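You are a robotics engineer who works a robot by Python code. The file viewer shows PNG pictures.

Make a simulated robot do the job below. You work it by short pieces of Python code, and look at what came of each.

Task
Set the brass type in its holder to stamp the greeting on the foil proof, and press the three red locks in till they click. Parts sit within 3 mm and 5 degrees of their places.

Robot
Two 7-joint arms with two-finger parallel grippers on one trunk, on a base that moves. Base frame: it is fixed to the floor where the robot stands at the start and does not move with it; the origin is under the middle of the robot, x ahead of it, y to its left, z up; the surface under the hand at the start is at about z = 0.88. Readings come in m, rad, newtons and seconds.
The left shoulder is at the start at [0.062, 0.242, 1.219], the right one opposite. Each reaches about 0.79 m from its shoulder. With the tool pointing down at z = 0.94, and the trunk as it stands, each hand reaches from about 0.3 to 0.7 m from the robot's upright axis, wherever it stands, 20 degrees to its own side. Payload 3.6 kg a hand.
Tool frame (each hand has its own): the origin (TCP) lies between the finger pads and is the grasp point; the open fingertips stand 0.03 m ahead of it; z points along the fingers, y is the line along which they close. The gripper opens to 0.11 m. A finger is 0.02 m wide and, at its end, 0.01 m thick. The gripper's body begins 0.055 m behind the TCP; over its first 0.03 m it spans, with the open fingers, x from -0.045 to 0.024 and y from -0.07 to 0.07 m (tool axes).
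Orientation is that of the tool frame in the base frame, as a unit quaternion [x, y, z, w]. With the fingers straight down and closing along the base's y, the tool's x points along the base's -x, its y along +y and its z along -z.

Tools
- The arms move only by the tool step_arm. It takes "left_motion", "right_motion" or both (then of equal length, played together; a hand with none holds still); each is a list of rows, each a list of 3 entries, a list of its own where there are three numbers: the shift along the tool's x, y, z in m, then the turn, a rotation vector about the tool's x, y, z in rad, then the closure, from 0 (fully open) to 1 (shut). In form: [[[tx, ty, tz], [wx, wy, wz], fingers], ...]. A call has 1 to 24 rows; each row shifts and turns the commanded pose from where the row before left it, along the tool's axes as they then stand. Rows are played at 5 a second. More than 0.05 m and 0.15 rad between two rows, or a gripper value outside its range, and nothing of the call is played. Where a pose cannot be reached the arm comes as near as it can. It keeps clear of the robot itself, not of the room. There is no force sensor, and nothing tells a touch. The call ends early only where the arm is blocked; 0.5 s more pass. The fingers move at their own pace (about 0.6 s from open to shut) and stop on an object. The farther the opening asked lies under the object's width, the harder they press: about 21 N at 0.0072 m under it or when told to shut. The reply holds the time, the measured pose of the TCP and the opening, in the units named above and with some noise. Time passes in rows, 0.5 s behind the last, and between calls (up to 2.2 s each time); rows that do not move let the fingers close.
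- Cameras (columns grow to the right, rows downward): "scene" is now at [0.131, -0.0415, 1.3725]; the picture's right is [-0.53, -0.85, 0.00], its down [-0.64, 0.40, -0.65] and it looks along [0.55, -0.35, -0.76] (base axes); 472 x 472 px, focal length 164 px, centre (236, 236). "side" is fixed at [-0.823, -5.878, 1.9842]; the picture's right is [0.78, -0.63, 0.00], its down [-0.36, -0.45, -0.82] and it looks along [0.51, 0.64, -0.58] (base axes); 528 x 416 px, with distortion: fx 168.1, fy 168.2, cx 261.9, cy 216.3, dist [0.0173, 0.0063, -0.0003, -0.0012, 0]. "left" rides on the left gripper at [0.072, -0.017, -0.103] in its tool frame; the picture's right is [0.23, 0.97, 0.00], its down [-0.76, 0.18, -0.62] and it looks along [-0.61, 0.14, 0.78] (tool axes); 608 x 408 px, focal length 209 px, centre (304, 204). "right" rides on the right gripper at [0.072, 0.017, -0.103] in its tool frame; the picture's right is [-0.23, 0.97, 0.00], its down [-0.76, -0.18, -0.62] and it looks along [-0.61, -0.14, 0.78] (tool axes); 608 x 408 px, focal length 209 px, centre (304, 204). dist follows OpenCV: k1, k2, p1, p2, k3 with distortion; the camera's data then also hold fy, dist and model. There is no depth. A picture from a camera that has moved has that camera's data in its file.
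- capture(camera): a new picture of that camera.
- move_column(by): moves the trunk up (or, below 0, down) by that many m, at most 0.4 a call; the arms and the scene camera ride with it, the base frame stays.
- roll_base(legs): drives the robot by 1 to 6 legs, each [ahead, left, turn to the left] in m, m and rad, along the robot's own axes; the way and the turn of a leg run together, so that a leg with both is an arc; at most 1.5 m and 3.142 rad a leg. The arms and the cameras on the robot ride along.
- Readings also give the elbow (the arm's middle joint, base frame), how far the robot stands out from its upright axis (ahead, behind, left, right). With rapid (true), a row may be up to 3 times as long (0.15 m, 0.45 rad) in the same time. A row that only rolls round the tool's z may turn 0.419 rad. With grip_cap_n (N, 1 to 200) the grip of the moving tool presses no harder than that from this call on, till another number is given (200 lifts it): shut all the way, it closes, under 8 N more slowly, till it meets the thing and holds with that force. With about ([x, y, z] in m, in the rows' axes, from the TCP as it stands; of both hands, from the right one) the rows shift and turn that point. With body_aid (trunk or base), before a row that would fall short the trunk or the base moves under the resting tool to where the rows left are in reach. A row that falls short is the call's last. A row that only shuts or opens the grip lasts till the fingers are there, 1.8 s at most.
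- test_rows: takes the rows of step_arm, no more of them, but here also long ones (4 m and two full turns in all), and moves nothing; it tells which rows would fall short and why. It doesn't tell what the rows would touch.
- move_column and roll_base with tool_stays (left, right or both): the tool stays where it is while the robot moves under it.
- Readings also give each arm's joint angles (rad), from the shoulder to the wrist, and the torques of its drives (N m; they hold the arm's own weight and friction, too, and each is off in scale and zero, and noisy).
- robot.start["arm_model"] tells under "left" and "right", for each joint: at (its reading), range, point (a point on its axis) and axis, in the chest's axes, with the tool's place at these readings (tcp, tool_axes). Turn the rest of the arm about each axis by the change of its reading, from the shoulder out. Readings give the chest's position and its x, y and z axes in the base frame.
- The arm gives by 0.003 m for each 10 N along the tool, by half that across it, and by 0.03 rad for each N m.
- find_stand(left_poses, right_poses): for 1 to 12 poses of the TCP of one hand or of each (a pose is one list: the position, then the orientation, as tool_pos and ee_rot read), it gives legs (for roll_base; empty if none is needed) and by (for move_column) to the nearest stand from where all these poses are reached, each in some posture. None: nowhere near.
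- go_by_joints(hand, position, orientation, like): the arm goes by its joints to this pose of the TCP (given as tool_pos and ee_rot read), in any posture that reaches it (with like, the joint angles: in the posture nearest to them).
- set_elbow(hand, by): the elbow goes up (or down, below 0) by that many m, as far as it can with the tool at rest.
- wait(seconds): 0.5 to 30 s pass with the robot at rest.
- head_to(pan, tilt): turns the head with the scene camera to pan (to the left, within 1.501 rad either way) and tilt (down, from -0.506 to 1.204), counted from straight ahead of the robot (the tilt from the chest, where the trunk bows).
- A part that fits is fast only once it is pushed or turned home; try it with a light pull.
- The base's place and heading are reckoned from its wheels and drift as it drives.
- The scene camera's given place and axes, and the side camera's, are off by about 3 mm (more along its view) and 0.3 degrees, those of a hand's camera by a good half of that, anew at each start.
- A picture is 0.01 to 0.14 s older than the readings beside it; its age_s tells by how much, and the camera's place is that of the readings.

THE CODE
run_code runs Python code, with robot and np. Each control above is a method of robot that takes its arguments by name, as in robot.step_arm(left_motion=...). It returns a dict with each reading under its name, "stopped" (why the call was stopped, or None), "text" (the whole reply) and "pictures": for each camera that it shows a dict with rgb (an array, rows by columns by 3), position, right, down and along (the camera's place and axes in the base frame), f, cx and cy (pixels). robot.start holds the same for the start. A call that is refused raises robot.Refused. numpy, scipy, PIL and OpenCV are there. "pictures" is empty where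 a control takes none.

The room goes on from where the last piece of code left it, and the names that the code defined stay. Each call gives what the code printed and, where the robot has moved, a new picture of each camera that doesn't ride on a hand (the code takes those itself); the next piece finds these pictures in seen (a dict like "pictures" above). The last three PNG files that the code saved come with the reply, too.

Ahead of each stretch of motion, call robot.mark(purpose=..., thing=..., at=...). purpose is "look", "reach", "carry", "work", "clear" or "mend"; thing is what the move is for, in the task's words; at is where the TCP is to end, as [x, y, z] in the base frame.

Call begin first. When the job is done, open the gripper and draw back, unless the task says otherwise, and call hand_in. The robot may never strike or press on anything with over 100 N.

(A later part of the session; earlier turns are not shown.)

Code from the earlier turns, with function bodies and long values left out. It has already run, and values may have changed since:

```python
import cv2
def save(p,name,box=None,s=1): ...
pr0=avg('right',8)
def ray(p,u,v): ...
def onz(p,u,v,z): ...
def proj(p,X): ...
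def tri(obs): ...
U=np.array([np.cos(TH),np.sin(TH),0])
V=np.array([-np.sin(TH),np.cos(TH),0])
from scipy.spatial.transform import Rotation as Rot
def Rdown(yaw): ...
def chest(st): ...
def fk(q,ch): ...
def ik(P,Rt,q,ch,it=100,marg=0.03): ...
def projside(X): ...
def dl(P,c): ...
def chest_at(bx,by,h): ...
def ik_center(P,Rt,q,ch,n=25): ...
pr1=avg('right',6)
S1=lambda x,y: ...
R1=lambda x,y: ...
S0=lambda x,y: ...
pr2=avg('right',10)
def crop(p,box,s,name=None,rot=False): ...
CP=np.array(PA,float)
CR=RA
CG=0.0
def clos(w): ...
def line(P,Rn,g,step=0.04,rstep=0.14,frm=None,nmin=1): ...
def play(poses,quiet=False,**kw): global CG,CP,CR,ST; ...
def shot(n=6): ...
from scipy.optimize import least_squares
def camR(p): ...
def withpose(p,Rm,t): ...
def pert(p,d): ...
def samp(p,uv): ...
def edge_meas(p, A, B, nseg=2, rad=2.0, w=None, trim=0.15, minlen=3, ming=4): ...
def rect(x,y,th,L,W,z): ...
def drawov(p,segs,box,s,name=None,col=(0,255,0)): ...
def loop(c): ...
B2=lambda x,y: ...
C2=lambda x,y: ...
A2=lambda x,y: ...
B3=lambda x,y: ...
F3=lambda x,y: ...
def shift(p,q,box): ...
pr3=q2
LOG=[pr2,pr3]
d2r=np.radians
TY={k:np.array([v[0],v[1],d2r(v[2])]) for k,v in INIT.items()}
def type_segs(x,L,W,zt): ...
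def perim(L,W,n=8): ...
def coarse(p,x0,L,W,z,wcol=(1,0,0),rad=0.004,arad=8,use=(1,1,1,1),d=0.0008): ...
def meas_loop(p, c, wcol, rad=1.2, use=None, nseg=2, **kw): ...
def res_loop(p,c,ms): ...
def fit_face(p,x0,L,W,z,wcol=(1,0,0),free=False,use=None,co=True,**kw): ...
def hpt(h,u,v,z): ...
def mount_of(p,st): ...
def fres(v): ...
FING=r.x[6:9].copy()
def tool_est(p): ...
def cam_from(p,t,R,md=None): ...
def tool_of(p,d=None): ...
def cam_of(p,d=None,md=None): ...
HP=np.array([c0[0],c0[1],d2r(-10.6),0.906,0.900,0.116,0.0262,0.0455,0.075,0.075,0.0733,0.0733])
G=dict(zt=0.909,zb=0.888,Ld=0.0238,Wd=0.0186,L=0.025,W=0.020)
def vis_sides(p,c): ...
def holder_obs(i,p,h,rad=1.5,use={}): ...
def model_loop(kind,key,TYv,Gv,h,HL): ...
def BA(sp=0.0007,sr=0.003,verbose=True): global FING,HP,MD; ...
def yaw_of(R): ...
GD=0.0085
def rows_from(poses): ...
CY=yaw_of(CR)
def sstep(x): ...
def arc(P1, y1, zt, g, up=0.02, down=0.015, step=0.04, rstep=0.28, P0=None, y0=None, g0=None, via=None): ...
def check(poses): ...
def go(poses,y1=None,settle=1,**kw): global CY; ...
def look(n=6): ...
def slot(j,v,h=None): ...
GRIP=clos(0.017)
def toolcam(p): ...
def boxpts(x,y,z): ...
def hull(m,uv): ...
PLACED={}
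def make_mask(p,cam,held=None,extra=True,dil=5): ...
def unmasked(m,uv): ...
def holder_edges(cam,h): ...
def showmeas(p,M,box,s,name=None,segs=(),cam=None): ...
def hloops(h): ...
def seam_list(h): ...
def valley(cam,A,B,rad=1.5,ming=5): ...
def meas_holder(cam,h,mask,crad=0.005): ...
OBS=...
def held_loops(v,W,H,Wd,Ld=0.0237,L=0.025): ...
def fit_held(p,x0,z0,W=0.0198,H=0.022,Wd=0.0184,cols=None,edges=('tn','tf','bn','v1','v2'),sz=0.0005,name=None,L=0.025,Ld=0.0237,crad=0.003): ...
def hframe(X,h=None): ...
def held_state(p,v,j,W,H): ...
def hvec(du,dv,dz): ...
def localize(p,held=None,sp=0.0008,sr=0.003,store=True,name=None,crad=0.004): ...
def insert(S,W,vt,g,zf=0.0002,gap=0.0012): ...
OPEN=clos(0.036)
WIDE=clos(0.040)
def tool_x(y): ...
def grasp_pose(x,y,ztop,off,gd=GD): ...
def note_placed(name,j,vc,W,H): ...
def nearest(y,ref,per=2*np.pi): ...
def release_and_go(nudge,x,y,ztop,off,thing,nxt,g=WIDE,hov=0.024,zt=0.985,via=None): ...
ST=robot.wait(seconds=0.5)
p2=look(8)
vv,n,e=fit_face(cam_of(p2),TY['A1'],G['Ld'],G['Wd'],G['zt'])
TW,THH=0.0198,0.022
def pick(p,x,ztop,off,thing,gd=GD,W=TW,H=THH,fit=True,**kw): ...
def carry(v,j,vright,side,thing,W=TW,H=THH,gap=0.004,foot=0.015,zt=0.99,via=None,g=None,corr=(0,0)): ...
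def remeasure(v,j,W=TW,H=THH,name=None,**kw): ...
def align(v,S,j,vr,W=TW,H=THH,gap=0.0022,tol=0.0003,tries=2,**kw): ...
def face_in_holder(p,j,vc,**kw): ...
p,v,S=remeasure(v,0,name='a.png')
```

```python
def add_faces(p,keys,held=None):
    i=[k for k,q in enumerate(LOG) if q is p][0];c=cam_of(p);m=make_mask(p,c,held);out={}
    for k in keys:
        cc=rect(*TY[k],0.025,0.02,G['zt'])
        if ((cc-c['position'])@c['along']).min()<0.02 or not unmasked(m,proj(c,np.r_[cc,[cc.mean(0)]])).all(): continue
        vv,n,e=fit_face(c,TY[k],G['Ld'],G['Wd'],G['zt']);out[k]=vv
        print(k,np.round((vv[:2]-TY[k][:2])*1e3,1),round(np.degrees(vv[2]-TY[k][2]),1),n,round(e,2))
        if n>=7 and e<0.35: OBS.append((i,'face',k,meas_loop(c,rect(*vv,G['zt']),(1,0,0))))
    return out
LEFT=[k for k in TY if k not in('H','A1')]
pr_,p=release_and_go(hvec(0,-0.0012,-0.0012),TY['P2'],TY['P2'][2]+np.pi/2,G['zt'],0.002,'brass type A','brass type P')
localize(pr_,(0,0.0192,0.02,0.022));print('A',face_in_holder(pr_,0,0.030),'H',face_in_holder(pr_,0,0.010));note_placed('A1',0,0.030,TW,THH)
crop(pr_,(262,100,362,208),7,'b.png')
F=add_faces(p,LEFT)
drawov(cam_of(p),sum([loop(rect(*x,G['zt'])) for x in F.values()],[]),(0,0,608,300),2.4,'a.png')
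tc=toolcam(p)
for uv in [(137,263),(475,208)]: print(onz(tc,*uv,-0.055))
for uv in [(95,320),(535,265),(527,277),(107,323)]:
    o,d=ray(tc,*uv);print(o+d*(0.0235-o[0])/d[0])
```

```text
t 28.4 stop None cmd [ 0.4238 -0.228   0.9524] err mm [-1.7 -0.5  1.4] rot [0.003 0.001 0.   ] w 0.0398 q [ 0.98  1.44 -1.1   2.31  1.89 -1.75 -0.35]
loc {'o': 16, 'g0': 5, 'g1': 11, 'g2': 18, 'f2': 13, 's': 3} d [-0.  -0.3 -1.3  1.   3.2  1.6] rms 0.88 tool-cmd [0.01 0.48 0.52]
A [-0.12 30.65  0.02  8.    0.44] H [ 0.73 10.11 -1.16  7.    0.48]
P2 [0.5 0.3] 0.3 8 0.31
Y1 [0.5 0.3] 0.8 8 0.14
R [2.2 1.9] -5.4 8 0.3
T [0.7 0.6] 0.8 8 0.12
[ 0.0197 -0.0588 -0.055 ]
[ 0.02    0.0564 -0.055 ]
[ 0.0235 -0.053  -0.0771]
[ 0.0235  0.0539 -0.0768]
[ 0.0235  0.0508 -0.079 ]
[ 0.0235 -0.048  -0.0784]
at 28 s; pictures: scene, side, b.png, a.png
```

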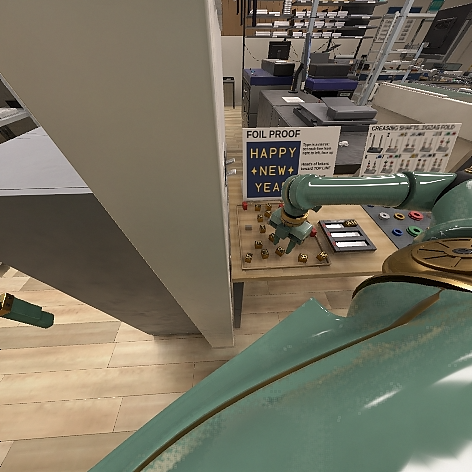

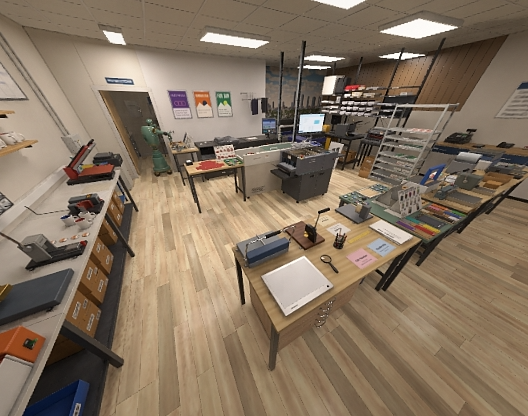

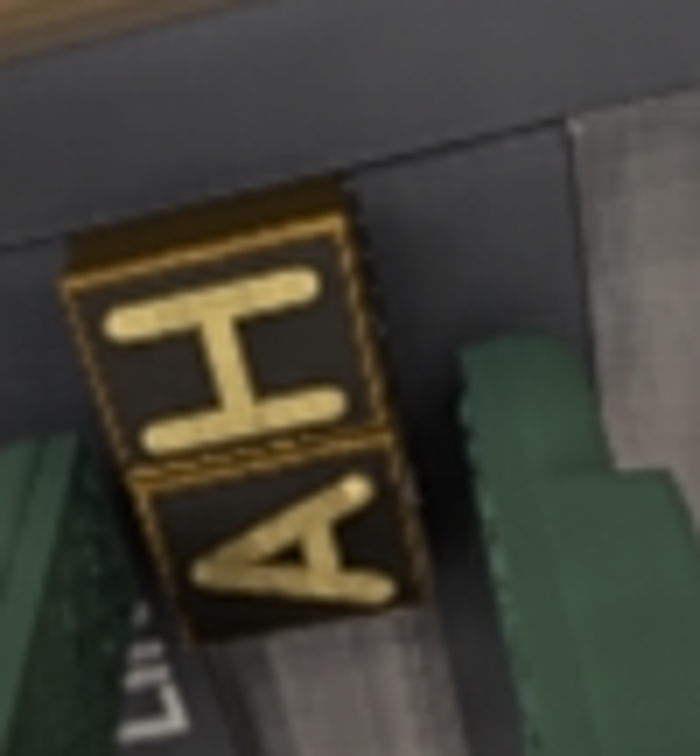

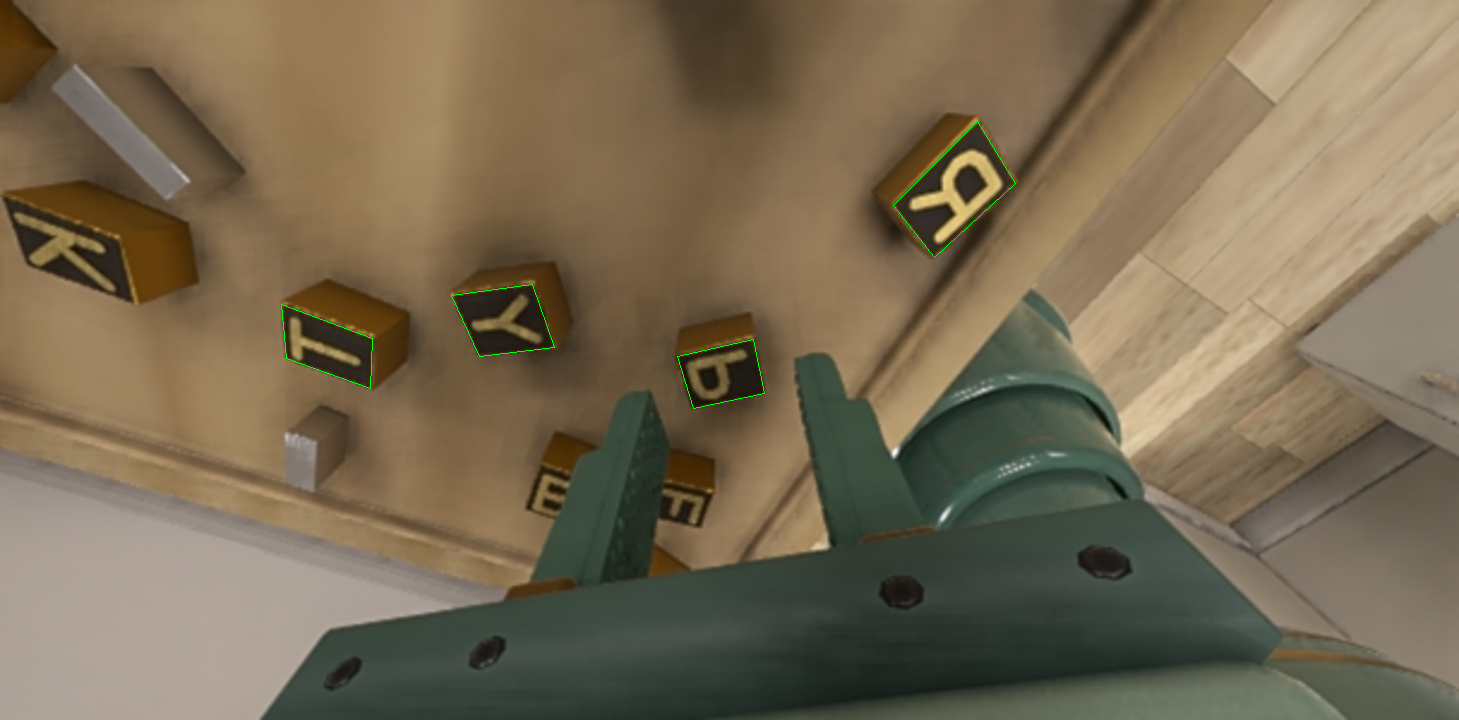

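```python
def setdown(v,j,vr,W=TW,H=THH,name='a.png',edges=('tn','tf'),push=0.0005,**kw):
    p=LOG[-1];v=fit_held(p,v[0],v[2],W=W,H=H,edges=edges,crad=0.0012,**kw);S=held_state(p,v,j,W,H)
    assert abs(S['dub'])<0.005 and 0.009<S['zb']<0.02
    p,v,S=align(v,S,j,vr,W,H,edges=edges,**kw)
    assert abs(S['dub'])<0.0006
    ps_=insert(S,W,vr,CG,gap=0.002,zf=0.0);ps_[-1]=(ps_[-1][0]+hvec(0,-push,0),)+ps_[-1][1:]
    go(ps_,settle=1)
    p,v,S=remeasure(v,j,W,H,name=name,edges=edges,**kw);print(ST['right_joint torques'])
    return p,v,S
q,v=pick(p,F['P2'],G['zt'],0.002,'brass type P')
p=carry(v,0,0.0403,1,'brass type P')
p,v,S=setdown(v,0,0.0402)
```

```text
t 29.9 stop None cmd [ 0.4251 -0.2271  0.9283] err mm [ 1.6 -0.3 -0. ] rot [ 0.001  0.002 -0.004] w 0.0247 q [ 1.04  1.41 -1.24  2.27  1.81 -1.68 -0.38]
held x,y,z mm [ 2.11  0.05 20.18] tilt,yaw deg [-1.1 -0. ] [('tn', np.float64(-0.05)), ('tn', np.float64(0.05)), ('tf', np.float64(0.21)), ('tf', np.float64(0.17)), ('bn', np.float64(-0.12)), ('bn', np.float64(-0.16)), ('v1', np.float64(-0.09)), ('v2', np.float64(0.07))]
t 32.9 stop None cmd [ 0.4822 -0.5145  0.9506] err mm [ 2.6 -0.3 -0.2] rot [-0.003  0.003  0.005] w 0.0247 q [ 1.02  1.76 -1.29  1.56  2.11 -1.43 -0.87]
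loc {'o': 35, 'g0': 4, 'f0': 1, 'g1': 23, 'g2': 25, 'f2': 17, 's': 6} d [ 0.2  0.1 -0.5  6.3  2.1 -1.3] rms 1.2 tool-cmd [ 2.44 -0.21 -0.73]
held x,y,z mm [ 2.   0.  20.3] tilt,yaw deg [ 0.5 -0. ] [('tn', np.float64(-0.19)), ('tn', np.float64(-0.04)), ('tf', np.float64(0.11)), ('tf', np.float64(0.14))]
line 0 du 2.28 (foot 2.22) mm; right side at top 44.73 foot 44.62 mm; foot over floor 14.15 mm; yaw 0.21 deg
loc {'o': 34, 'g0': 5, 'f0': 2, 'g1': 24, 'g2': 23, 'f2': 17, 's': 5} d [ 0.8 -0.1 -0.7  4.6  2.   3.4] rms 0.87 tool-cmd [2.22 1.02 0.19]
held x,y,z mm [ 1.94  0.   20.4 ] tilt,yaw deg [ 0.4 -0. ] [('tn', np.float64(-0.19)), ('tn', np.float64(-0.0)), ('tf', np.float64(0.08)), ('tf', np.float64(0.13))]
line 0 du -0.35 (foot -0.38) mm; right side at top 43.72 foot 43.62 mm; foot over floor 13.22 mm; yaw 0.01 deg
t 34.4 stop None cmd [ 0.4793 -0.5202  0.9356] err mm [2.2 1.1 2.6] rot [ 0.004 -0.005 -0.003] w 0.0247 q [ 1.01  1.76 -1.32  1.54  2.1  -1.36 -0.91]
loc {'o': 23, 'g0': 7, 'f0': 2, 'g1': 21, 'g2': 22, 'f2': 16, 's': 6} d [-0.2 -0.5 -0.4  4.7  1.5  0.4] rms 1.03 tool-cmd [1.95 1.45 1.41]
held x,y,z mm [ 1.86  0.   20.49] tilt,yaw deg [ 0.4 -0.1] [('tn', np.float64(-0.19)), ('tn', np.float64(0.0)), ('tf', np.float64(0.06)), ('tf', np.float64(0.13))]
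line 0 du -0.16 (foot -0.14) mm; right side at top 40.33 foot 40.38 mm; foot over floor 1.11 mm; yaw -0.23 deg
[2.59, 15.15, 7.05, -1.89, -0.6, -1.45, -0.08]
at 34 s; pictures: scene, side, a.png
```

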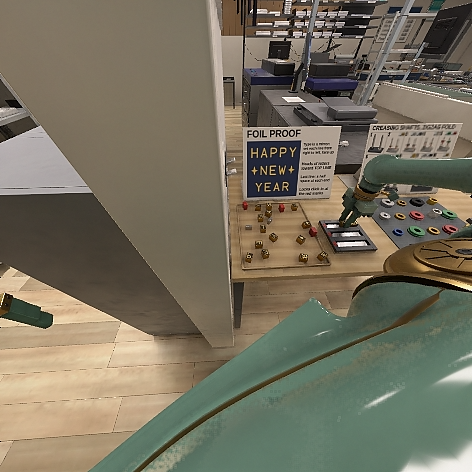

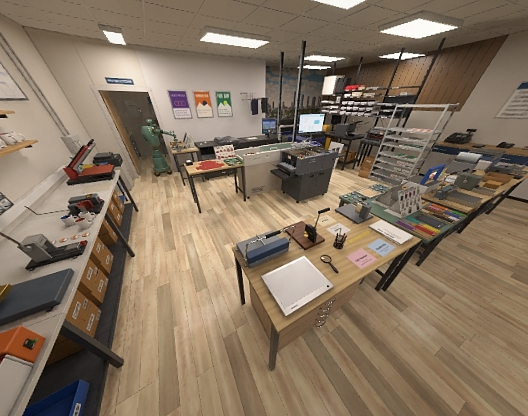

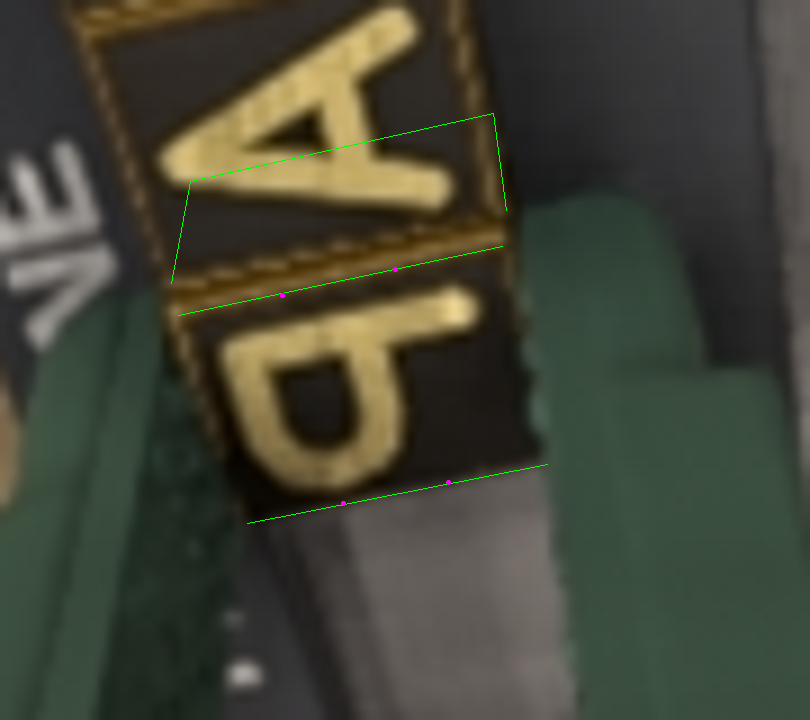

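```python
c2=cam_of(pr2);c3=cam_of(pr3)
print('table edge',[np.round([onz(c,u/2,v_/2,0.8835)@U,onz(c,u/2,v_/2,0.8835)@V],4) for c,u,v_ in [(c2,1216,38),(c2,940,362),(c3,1216,112),(c3,952,410)]])
print('P1',TY['P1'][:2]@U[:2],TY['P1'][:2]@V[:2])
# switch plate corner and casing edge from the first two views
X,e=tri([(pr0,1152/2,508/2),(pr1,1068/2,364/2)]);print('plate',X,X@U,X@V,e)
def vline(obs):
    A=[];b=[]
    for c,u,v_ in obs:
        o,d=ray(c,u,v_);n=np.array([-d[1],d[0]]);n/=np.linalg.norm(n);A.append(n);b.append(n@o[:2])
    X=np.linalg.lstsq(np.array(A),np.array(b),rcond=None)[0];return X,X@U[:2],X@V[:2]
print('casing',vline([(pr0,400+600/3,182/3),(pr1,1200/2,139/2)]))
save(seen['scene'],'b.png',(300,120,472,270),7)
crop(pr1,(440,30,608,290),4,'c.png')
```

```text
table edge [array([0.3857, 0.022 ]), array([0.5803, 0.0201]), array([0.4917, 0.0237]), array([0.639 , 0.0285])]
P1 0.43982811685662343 -0.03378178455551561
plate [ 0.4165 -0.2718  1.2487] 0.45969944013802244 -0.18971276167346943 [array([47.36, 11.69]), array([-59.87, -12.55])]
casing (array([ 0.3747, -0.0349]), np.float64(0.3747000942899772), np.float64(0.035233388470034606))
at 34 s; pictures: b.png, c.png
```

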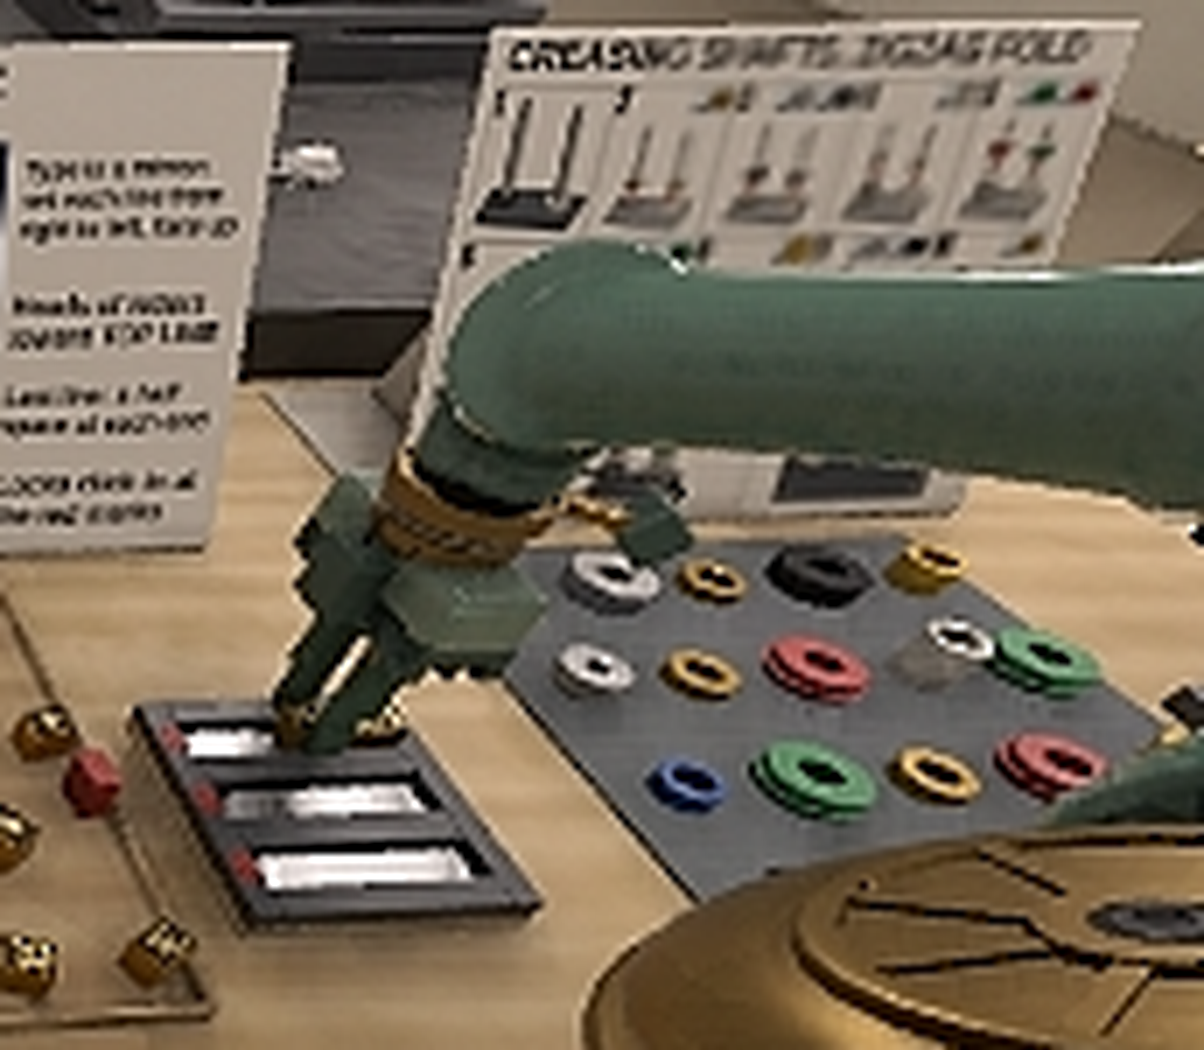

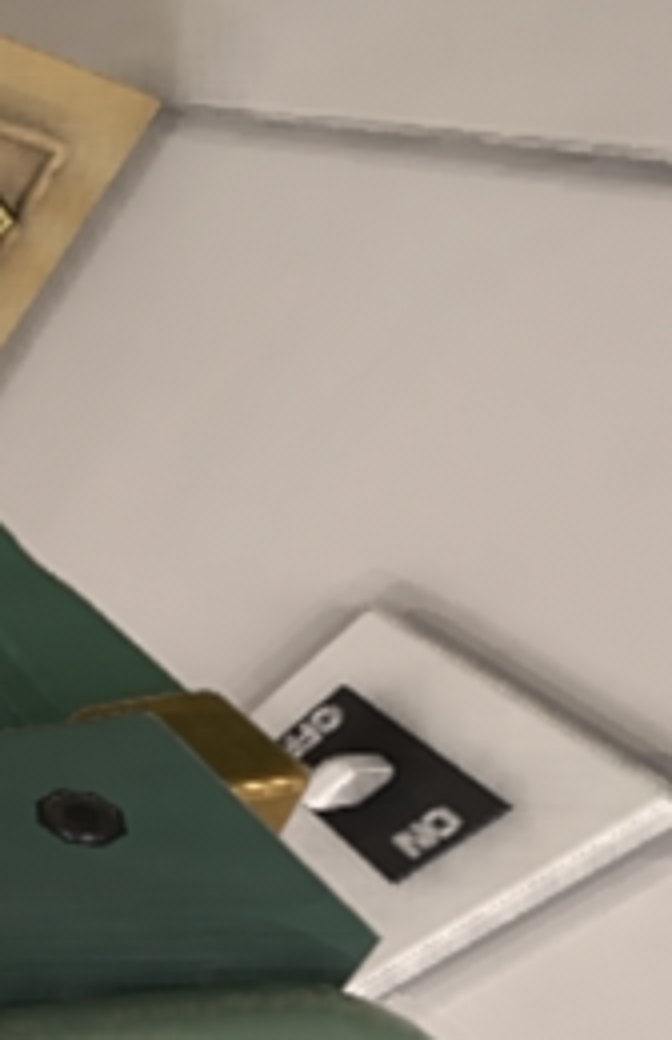

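```python
CL=0.0
def Rl(y,l=0.0): return Rdown(y)*Rot.from_rotvec([0,l,0])
def lean_of(R): return (Rdown(yaw_of(R)).inv()*R).as_rotvec()[1]
def arc(P1,y1,zt,g,up=0.02,down=0.015,step=0.04,rstep=0.28,g0=None,via=None,l1=0.0):
    P0=CP.copy();y0=CY;l0=lean_of(CR);P1=np.array(P1,float)
    if abs(l0)<1e-6:l0=0.0
    if l0 or l1: rstep=0.135
    A=P0+[0,0,up];B=P1+[0,0,down];out=[]
    if up>0: out.append((A,CR,g if g0 is None else g0))
    s=np.linspace(0,1,400);h=sstep(s)
    C1=np.r_[A[:2],max(zt,A[2])];C2=np.r_[B[:2],max(zt,B[2])]
    xy=A[:2]+np.outer(h,B[:2]-A[:2])
    if via is not None: xy=xy+np.outer(4*h*(1-h),np.array(via)-(A[:2]+B[:2])/2)
    z=A[2]+(C1[2]-A[2])*np.sin(np.clip(s/0.3,0,1)*np.pi/2);z=z+(C2[2]-C1[2])*h
    z=z+(B[2]-C2[2])*(1-np.sin(np.clip((1-s)/0.3,0,1)*np.pi/2))
    X=np.c_[xy,z];Y=y0+(y1-y0)*h;Lr=l0+(l1-l0)*h
    c=np.r_[0,np.cumsum(np.maximum(np.linalg.norm(np.diff(X,axis=0),axis=1)/step,np.hypot(np.diff(Y),np.diff(Lr))/rstep))]
    n=int(np.ceil(c[-1]*1.08))+1
    u=np.arange(1,n+1)/n;u=0.75*u+0.25*sstep(u)
    for uu in u:
        ss=np.interp(uu*c[-1],c,s);out.append((np.array([np.interp(ss,s,X[:,j]) for j in range(3)]),Rl(np.interp(ss,s,Y),np.interp(ss,s,Lr)),g))
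    if down>0: out.append((P1,Rl(y1,l1),g))
    return out
def grasp_pose(x,y,ztop,off,gd=GD,lean=0.0): return np.r_[x[:2],ztop-gd]-off*tool_x(y)-FING[1]*Rl(y,lean).as_matrix()[:,2]
def release_and_go(nudge,x,y,ztop,off,thing,nxt,g=WIDE,hov=0.024,zt=0.985,via=None,lean=0.0,gd=GD,opn=None):
    P=CP+nudge;opn=opn or OPEN
    P1=grasp_pose(x,y,ztop,off,gd,lean)+[0,0,hov]
    t=check(arc(P1,y,zt,g,up=0.022,down=0.010,g0=opn,via=via,l1=lean));assert t.startswith('every'),t
    robot.mark(purpose='carry',thing=thing,at=list(P))
    if np.linalg.norm(nudge)>0: go([(P,CR,CG),(P,CR,CG),(P,CR,opn)],settle=0,quiet=True)
    else: go([(P,CR,opn)],settle=0,quiet=True)
    p=look(4);p['tag']='released'
    ps_=arc(P1,y,zt,g,up=0.022,down=0.010,g0=opn,via=via,l1=lean)
    robot.mark(purpose='reach',thing=nxt,at=list(P1))
    go(ps_,settle=1)
    return p,look(8)
LEAN=d2r(-10)
LEFT.remove('P2')
pr_,p=release_and_go(hvec(0,-0.0003,-0.0008),TY['P1'],TY['P1'][2]-np.pi/2,G['zt'],-0.002,'brass type P','second brass type P',lean=LEAN,gd=0.0075)
localize(pr_,(0.002,0.0202,0.02,0.022));print('P',face_in_holder(pr_,0,0.050),'A',face_in_holder(pr_,0,0.030));note_placed('P2',0,0.050,TW,THH)
crop(pr_,(252,60,362,208),6,'b.png')
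F=add_faces(p,LEFT)
drawov(cam_of(p),sum([loop(rect(*x,G['zt'])) for x in F.values()],[]),(0,0,608,408),2.2,'a.png')
```

```text
t 39.0 stop None cmd [ 0.4223 -0.1207  0.953 ] err mm [ 0.  -0.6  1.4] rot [0.001 0.003 0.004] w 0.0399 q [ 1.09  1.17 -1.19  2.35  1.74 -1.73  0.96]
loc {'o': 24, 'g0': 8, 'f0': 3, 'g1': 16, 'g2': 19, 'f2': 17, 's': 4} d [-1.3 -0.8 -0.7  1.2  0.4  0.1] rms 0.92 tool-cmd [-0.84 -0.58  0.37]
P [-0.17 50.14 -1.44  7.    0.37] A [-0.09 29.86 -2.02  8.    0.58]
P1 [ 1.1 -0.3] 0.1 8 0.21
Y1 [ 0.2 -0.2] 0.3 8 0.07
Y2 [ 0.7 -0.9] 7.6 6 0.04
E1 [ 0.4 -0.1] -0.7 8 0.19
E2 [ 1.  -0.1] -0.2 8 0.27
K [-0.2  0.7] -0.2 7 0.27
T [-0.3  0.2] -0.0 6 0.34
at 39 s; pictures: scene, side, b.png, a.png
```

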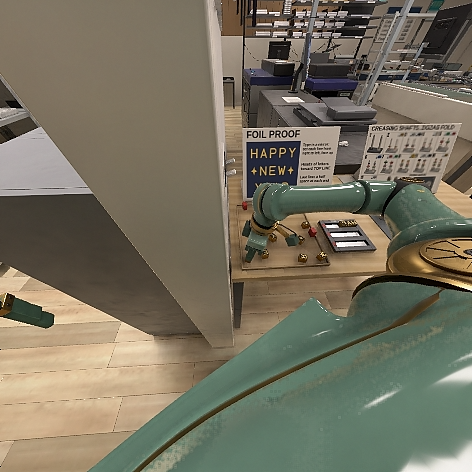

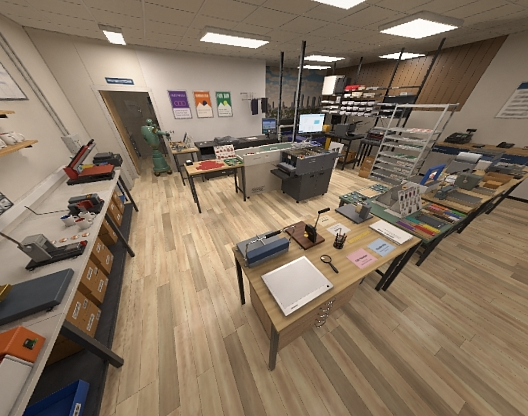

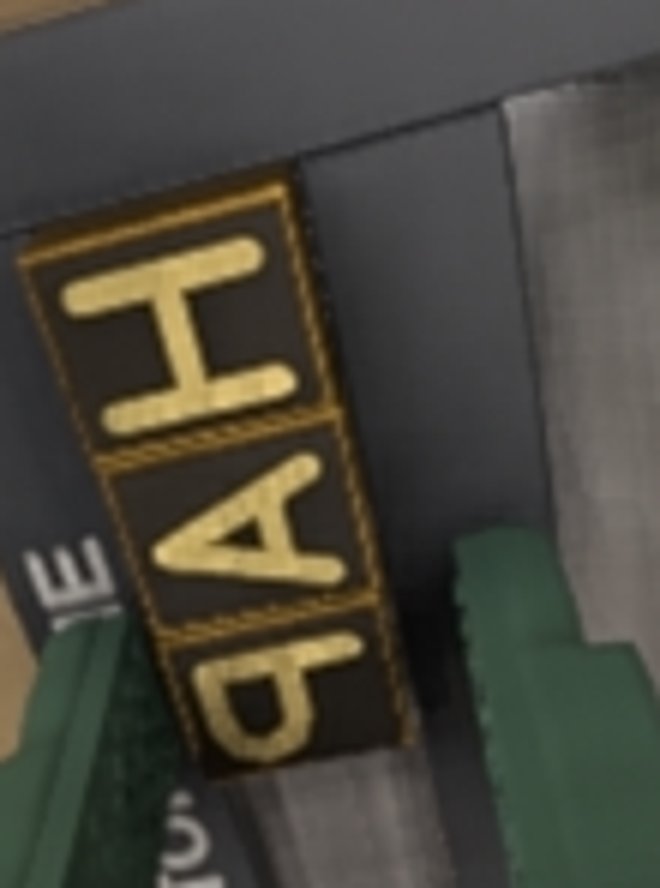

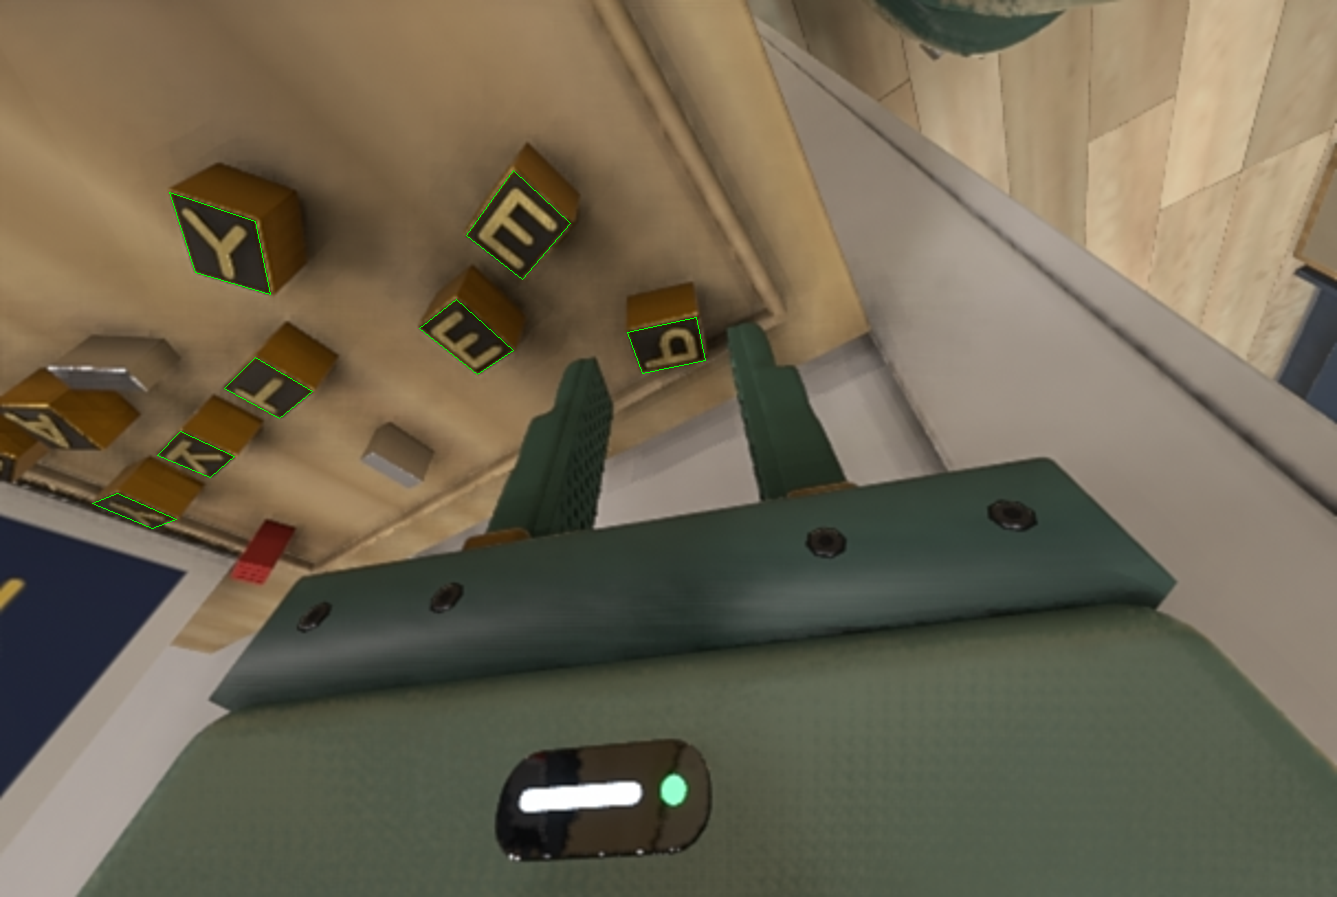

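```python
HL_=0.0;HZ=0.02   # lean of the hand against the held part, and depth of the part's top under the TCP
def heldcam(p): return cam_from(p,np.zeros(3),Rot.from_rotvec([0,HL_,0]))
def make_mask(p,cam,held=None,extra=True,dil=5):
    m=np.zeros((408,608),np.uint8);tc=toolcam(p);w=p['st']['right_grip_width']/2+0.0005
    cv2.fillPoly(m,[np.array([(135,262),(476,207),(536,264),(530,277),(608,350),(608,408),(30,408),(94,318)],np.int32)],1)
    for s in (1,-1):
        hull(m,proj(tc,boxpts([-0.011,0.011],[s*w,s*(w+0.012)],[0.029,-0.05])))
        hull(m,proj(tc,boxpts([-0.012,0.012],[s*w,s*(w+0.018)],[0.004,-0.055])))
    if held is not None: hull(m,proj(heldcam(p),boxpts([held[0]-held[2]/2,held[0]+held[2]/2],[-0.0125,0.0125],[held[1],held[1]+held[3]])))
    if extra:
        for k,v in PLACED.items():
            X=np.r_[rect(*v[:5],v[5]),rect(*v[:5],HP[3]-0.004)]
            if ((X-cam['position'])@cam['along']).min()>0.02: hull(m,proj(cam,X))
    return cv2.dilate(m,np.ones((dil,dil),np.uint8))
def fit_held(p,x0,z0=None,W=TW,H=THH,Wd=0.0184,cols=None,edges=('tn','tf','bn','v1','v2'),sz=0.0004,name=None,L=0.025,Ld=0.0237,crad=0.003,verbose=False):
    z0=HZ
    tc=heldcam(p);cols=cols or {'tn':(1,0,0),'tf':(1,0,0),'bn':(-1,0,1),'v1':(-1,0,1),'v2':(-1,0,1)}
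    outd={'tn':[1,0,0],'tf':[-1,0,0],'bn':[1,0,1],'v1':[0,-1,0],'v2':[0,1,0]}
    def meas(v,rad):
        E=held_loops(v,W,H,Wd,Ld,L);M=[]
        for k in edges:
            A,B=E[k];uv=proj(tc,np.array([A,B]));nn=np.array([-(uv[1]-uv[0])[1],(uv[1]-uv[0])[0]]);sg=np.sign(nn@(proj(tc,A+np.array(outd[k])*1e-4)-uv[0]))
            M+=[(k,)+m for m in edge_meas(tc,A,B,1 if k[0]=='v' else 2,rad,None if cols[k] is None else sg*np.array(cols[k],float),trim=0.15,ming=5)]
        return M
    xs=x0+np.arange(-crad,crad+1e-9,0.0003);sc=[sum(min(m[4],40) for m in meas([x,0,z0,0,0],0.5))-1e3*abs(x-x0) for x in xs]
    v=np.array([xs[int(np.argmax(sc))],0,z0,0,0])
    for it in range(2):
        M=meas(v,1.3)
        def f(u):
            E=held_loops(u,W,H,Wd,Ld,L)
            return np.r_[[(proj(tc,E[m[0]][0]*(1-m[1])+E[m[0]][1]*m[1])-m[2])@m[3]/0.3 for m in M],u[1]/0.0005,(u[2]-z0)/sz,u[3]/0.015,u[4]/0.008,(u[0]-x0)/0.01]
        r=least_squares(f,v,loss='soft_l1',x_scale=1e-3);v=r.x
    print('held mm',np.round(v[:3]*1e3,2),'deg',np.round(np.degrees(v[3:]),1),' '.join('%s%.1f'%(m[0],e*0.3) for m,e in zip(M,r.fun)))
    if name: showmeas(p,[M],(262,128,352,208),8,name,list(held_loops(v,W,H,Wd,Ld,L).values()),tc)
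    return v
def held_state(p,v,j,W,H):
    t,R=tool_of(p);R=R*Rot.from_rotvec([0,-HL_,0]);Rb=R*Rot.from_rotvec([0,v[3],v[4]]);top=t+R.apply(v[:3]);bot=top+Rb.apply([0,0,H])
    a,b=hframe(top),hframe(bot);dy=(yaw_of(Rb)-HP[2])%np.pi-np.pi/2
    S=dict(du=(a[0]+b[0])/2-(1-j)*HP[7],dub=b[0]-(1-j)*HP[7],vt=a[1],vb=b[1],zb=b[2]-HP[4],dyaw=dy)
    print('  line',j,'du %.2f (foot %.2f); right side top %.2f foot %.2f; over floor %.2f mm; yaw %.2f deg'%(S['du']*1e3,S['dub']*1e3,(a[1]-W/2)*1e3,(b[1]-W/2)*1e3,S['zb']*1e3,np.degrees(dy)))
    return S
def pick(p,x,ztop,off,thing,gd=GD,W=TW,H=THH,fit=True,lean=0.0,wr=(0.0225,0.027),grip=None,**kw):
    global HL_,HZ
    t,R=tool_of(p);y=nearest(x[2]+np.pi/2,CY,np.pi);dy=nearest(y-yaw_of(R),0)
    Pg=grasp_pose(x,y,ztop,off,gd,lean);P=CP+Pg-t;Rn=Rot.from_euler('z',dy)*CR
    assert np.linalg.norm((P-CP)[:2])<0.009 and abs(dy)<0.2,(P-CP,dy)
    robot.mark(purpose='reach',thing=thing,at=list(P))
    go([(P+[0,0,0.55*(CP[2]-P[2])],Rn,CG),(P+[0,0,0.002],Rn,CG),(P,Rn,CG),(P,Rn,grip or GRIP)],settle=0)
    q=look(6);HL_=lean;HZ=(tool_of(q)[0][2]+Pg[2])/2-ztop
    assert wr[0]<ST['right_grip_width']<wr[1]
    return q,(fit_held(q,off+FING[1]*np.sin(lean),W=W,H=H,**kw) if fit else None)
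def arc(P1,y1,zt,g,up=0.02,down=0.015,step=0.04,rstep=0.28,g0=None,via=None,l1=0.0):
    P0=CP.copy();y0=CY;l0=lean_of(CR);P1=np.array(P1,float);ez,mg=0.25,1.08
    if abs(l0)<1e-6:l0=0.0
    if l0 or l1: rstep=0.146;ez,mg=0.1,1.0
    A=P0+[0,0,up];B=P1+[0,0,down];out=[]
    if up>0: out.append((A,CR,g if g0 is None else g0))
    s=np.linspace(0,1,400);h=sstep(s)
    C1=np.r_[A[:2],max(zt,A[2])];C2=np.r_[B[:2],max(zt,B[2])]
    xy=A[:2]+np.outer(h,B[:2]-A[:2])
    if via is not None: xy=xy+np.outer(4*h*(1-h),np.array(via)-(A[:2]+B[:2])/2)
    z=A[2]+(C1[2]-A[2])*np.sin(np.clip(s/0.3,0,1)*np.pi/2);z=z+(C2[2]-C1[2])*h
    z=z+(B[2]-C2[2])*(1-np.sin(np.clip((1-s)/0.3,0,1)*np.pi/2))
    X=np.c_[xy,z];Y=y0+(y1-y0)*h;Lr=l0+(l1-l0)*h
    c=np.r_[0,np.cumsum(np.maximum(np.linalg.norm(np.diff(X,axis=0),axis=1)/step,np.hypot(np.diff(Y),np.diff(Lr))/rstep))]
    n=int(np.ceil(c[-1]*mg))+1
    u=np.arange(1,n+1)/n;u=(1-ez)*u+ez*sstep(u)
    for uu in u:
        ss=np.interp(uu*c[-1],c,s);out.append((np.array([np.interp(ss,s,X[:,j]) for j in range(3)]),Rl(np.interp(ss,s,Y),np.interp(ss,s,Lr)),g))
    if down>0: out.append((P1,Rl(y1,l1),g))
    return out
def go_long(ps_,settle=1):
    ps_=list(ps_)
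    while len(ps_)+settle>24:
        k=1 if len(ps_)+settle==25 else len(ps_)-3
        k=min(k,24);go(ps_[:k],settle=0,quiet=True);ps_=ps_[k:]
    go(ps_,settle=settle)
def carry(v,j,vright,side,thing,W=TW,H=THH,gap=0.004,foot=0.0152,zt=0.99,via=None,corr=(0,0)):
    y=HP[2]+side*np.pi/2;c=slot(j,vright+gap+W/2)
    P=np.r_[c[:2],HP[4]+foot+H+v[2]]-v[0]*tool_x(y)+hvec(corr[0],corr[1],0)
    ps_=arc(P,y,zt,CG,down=0.016,via=via,l1=HL_);t=check(ps_[:24]);assert t.startswith('every'),t
    robot.mark(purpose='carry',thing=thing,at=list(P));go_long(ps_)
    p=look(8);localize(p,(v[0],v[2],W,H));return p
q,v=pick(p,F['P1'],G['zt'],-0.002,'second brass type P',gd=0.0075,lean=LEAN,name='b.png')
p=carry(v,0,0.0602,-1,'second brass type P')
v=fit_held(p,v[0]);S=held_state(p,v,0,TW,THH)
showmeas(p,p['M'].values(),(170,20,480,260),4.2,'a.png',sum([loop(c) for k,c in hloops(HP).items() if k[0]=='g'],[]),cam_of(p))
```

```text
t 40.4 stop None cmd [ 0.4233 -0.1192  0.9276] err mm [ 0.3 -0.   1.4] rot [-0.001  0.005 -0.003] w 0.0249 q [ 1.03  1.14 -1.21  2.31  1.65 -1.68  0.94]
held mm [-5.81  0.1  20.71] deg [-1.6 -0. ] tn0.0 tn0.1 tf0.2 tf0.2 bn-0.3 bn-0.2 v10.0 v2-0.0
t 45.5 stop None cmd [ 0.4867 -0.4913  0.9513] err mm [-1.8 -0.9  0.7] rot [-0.007  0.002  0.004] w 0.0249 q [ 0.96  1.73 -1.19  1.7   1.92 -1.55  2.56]
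loc {'o': 28, 'g0': 3, 'g1': 13, 'f1': 8, 'g2': 24, 'f2': 14, 's': 5} d [-0.4 -0.5 -0.7 -3.5  6.4 -1.9] rms 0.97 tool-cmd [-1.97 -0.73 -0.23]
held mm [-5.79  0.07 20.59] deg [-0.3 -0. ] tn-0.0 tn0.1 bn0.1 bn-0.1 v1-0.2 v20.2
  line 0 du -1.92 (foot -1.99); right side top 62.89 foot 62.51; over floor 15.17 mm; yaw 0.07 deg
at 45 s; pictures: scene, side, b.png, a.png
```

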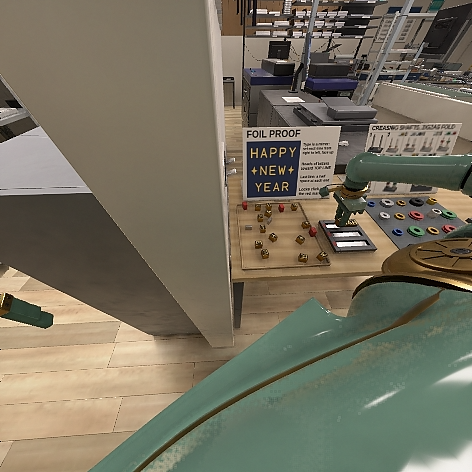

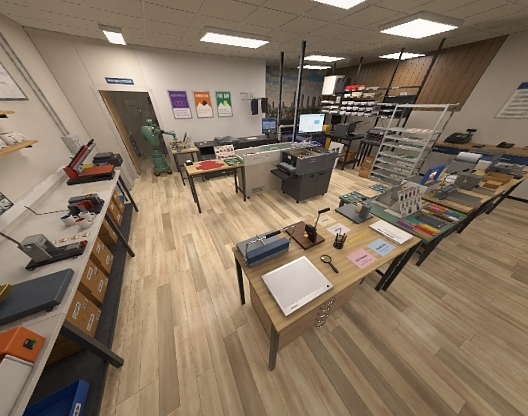

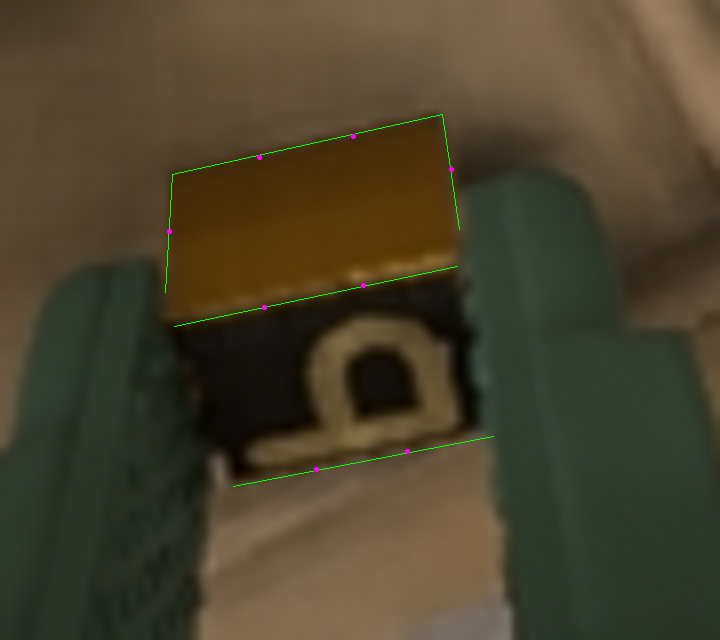

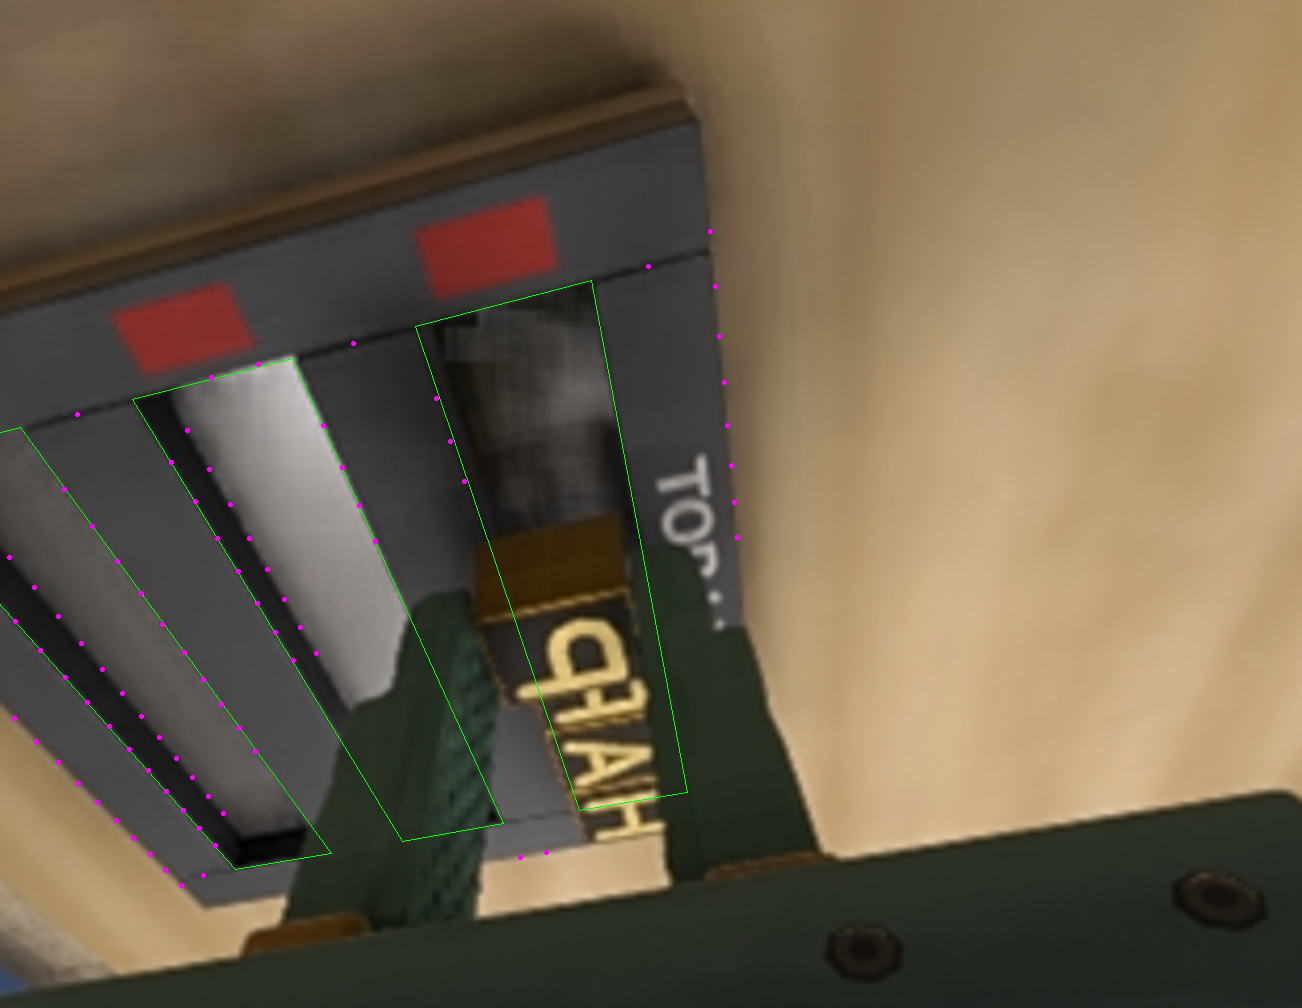

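```python
import time;t0=time.time()
zt_old=G['zt']
BA();print(time.time()-t0)
HZ-=G['zt']-zt_old;print('HZ',HZ)
v=fit_held(p,v[0]);S=held_state(p,v,0,TW,THH)
```

```text
mount [-2.9533 -1.2487  1.2599 -5.071   2.2309 -2.8048  9.6071 28.352   0.9293] +- [0.2648 0.1839 1.3002 0.8531 0.8201 1.2851 0.1142 1.4043 0.1652]
{'zt': np.float64(0.9088), 'zb': np.float64(0.8866), 'Ld': np.float64(0.0237), 'Wd': np.float64(0.0185), 'L': np.float64(0.0249), 'W': np.float64(0.0197)} [1.411  1.5118 0.082  0.0726 0.5613 0.44  ]
holder [ 0.438  -0.5035 -0.1909  0.9039  0.8933  0.1171  0.0264  0.046   0.0765  0.0763  0.0737  0.0737] -10.93849007985139 [0.22   0.2535 1.2798 1.3404 1.3441 0.1793 0.0413 0.0705 0.1174 0.1154 0.132  0.1324]
0 [ 0.1308 -0.1408  0.6431 -1.5255 -2.8889 -1.5012]
1 [-0.1511 -0.193   0.1076 -2.2424 -0.9041 -3.4173]
3 [ 0.098  -0.177   0.7531 -0.3242  3.0567  1.3965]
4 [ 0.5632  0.2661 -0.2416 -0.0074  0.0521  1.539 ]
5 [-0.8367  0.2219  0.8979 -1.0443  1.5644  3.214 ]
6 [-0.038  -0.029   0.1542 -1.1715  2.2503  2.9067]
10 [-0.0928 -0.0513 -0.2023  1.3981  2.8122 -1.5057]
11 [ 1.1928  0.3886 -0.2463  0.1239 -0.144   2.0036]
12 [-0.1275  0.1468 -0.5631 -0.9544  2.0912 -0.1752]
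13 [-0.81    1.1096 -0.0251 -0.2702  3.2044  0.4865]
14 [ 0.0989 -0.3752 -0.9267  0.1429  1.2786 -0.3609]
15 [ 0.0955 -0.4241  0.7706 -1.1534  1.1597 -1.4708]
17 [ 0.4329  0.4296 -0.3809  1.119   2.537  -1.6527]
18 [ 1.094   0.1644 -0.5834 -0.4429  2.6705  2.9711]
19 [ 0.0879 -0.3553 -0.1759  0.8423  1.6661 -0.6733]
20 [-1.1096 -0.7996 -0.3625 -0.2251 -0.6151 -2.0804]
21 [-0.8232  0.3569  1.1917 -3.4148 -2.7727 -1.2709]
23 [ 0.192  -0.4132 -0.4066 -0.4989 10.5682 -5.9651]
rms {'face': 0.86, 'foot': 0.3, 'hold': 1.03}
60.25772261619568
HZ 0.02031073684014073
held mm [-5.7   0.07 20.44] deg [-0.4 -0. ] tn0.0 tn0.1 bn0.1 bn-0.1 v1-0.3 v20.2
  line 0 du -1.95 (foot -2.07); right side top 62.99 foot 62.62; over floor 15.70 mm; yaw -0.04 deg
at 45 s; pictures: none, as the robot has not moved
```

```python
EL=('tn','bn','v1','v2')
p,v,S=setdown(v,0,0.0602,edges=EL)
```

```text
held mm [-5.7   0.07 20.44] deg [-0.4 -0. ] tn0.0 tn0.1 bn0.1 bn-0.1 v1-0.3 v20.2
  line 0 du -1.95 (foot -2.07); right side top 62.99 foot 62.62; over floor 15.70 mm; yaw -0.04 deg
loc {'o': 26, 'g0': 3, 'g1': 14, 'f1': 8, 'g2': 26, 'f2': 14, 's': 5} d [ 0.4 -0.7 -0.9 -1.2  9.2 -4.7] rms 1.0 tool-cmd [-1.11 -0.45 -0.35]
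held mm [-5.68  0.03 20.42] deg [-0.4 -0.1] tn-0.0 tn0.1 bn-0.0 bn-0.0 v1-0.2 v20.2
  line 0 du 0.30 (foot 0.19); right side top 63.08 foot 62.73; over floor 12.00 mm; yaw 0.14 deg
t 47.1 stop None cmd [ 0.4879 -0.495   0.936 ] err mm [-0.8  0.6  1.8] rot [ 0.003  0.001 -0.001] w 0.0249 q [ 0.94  1.71 -1.22  1.66  1.91 -1.5   2.53]
loc {'o': 25, 'g0': 1, 'g1': 13, 'f1': 8, 'g2': 18, 'f2': 14, 's': 5} d [ 0.5 -0.7 -0.2 -0.2 10.8 -5.3] rms 0.79 tool-cmd [-0.92 -0.18  0.81]
held mm [-5.62 -0.06 20.33] deg [-0.4 -0. ] tn0.0 tn0.1 bn-0.1 bn0.0 v10.0 v2-0.0
  line 0 du 0.07 (foot -0.07); right side top 60.40 foot 60.22; over floor 1.20 mm; yaw -0.32 deg
[5.38, 14.31, 9.62, -0.86, -0.51, -0.17, -0.12]
at 47 s; pictures: scene, side, a.png
```

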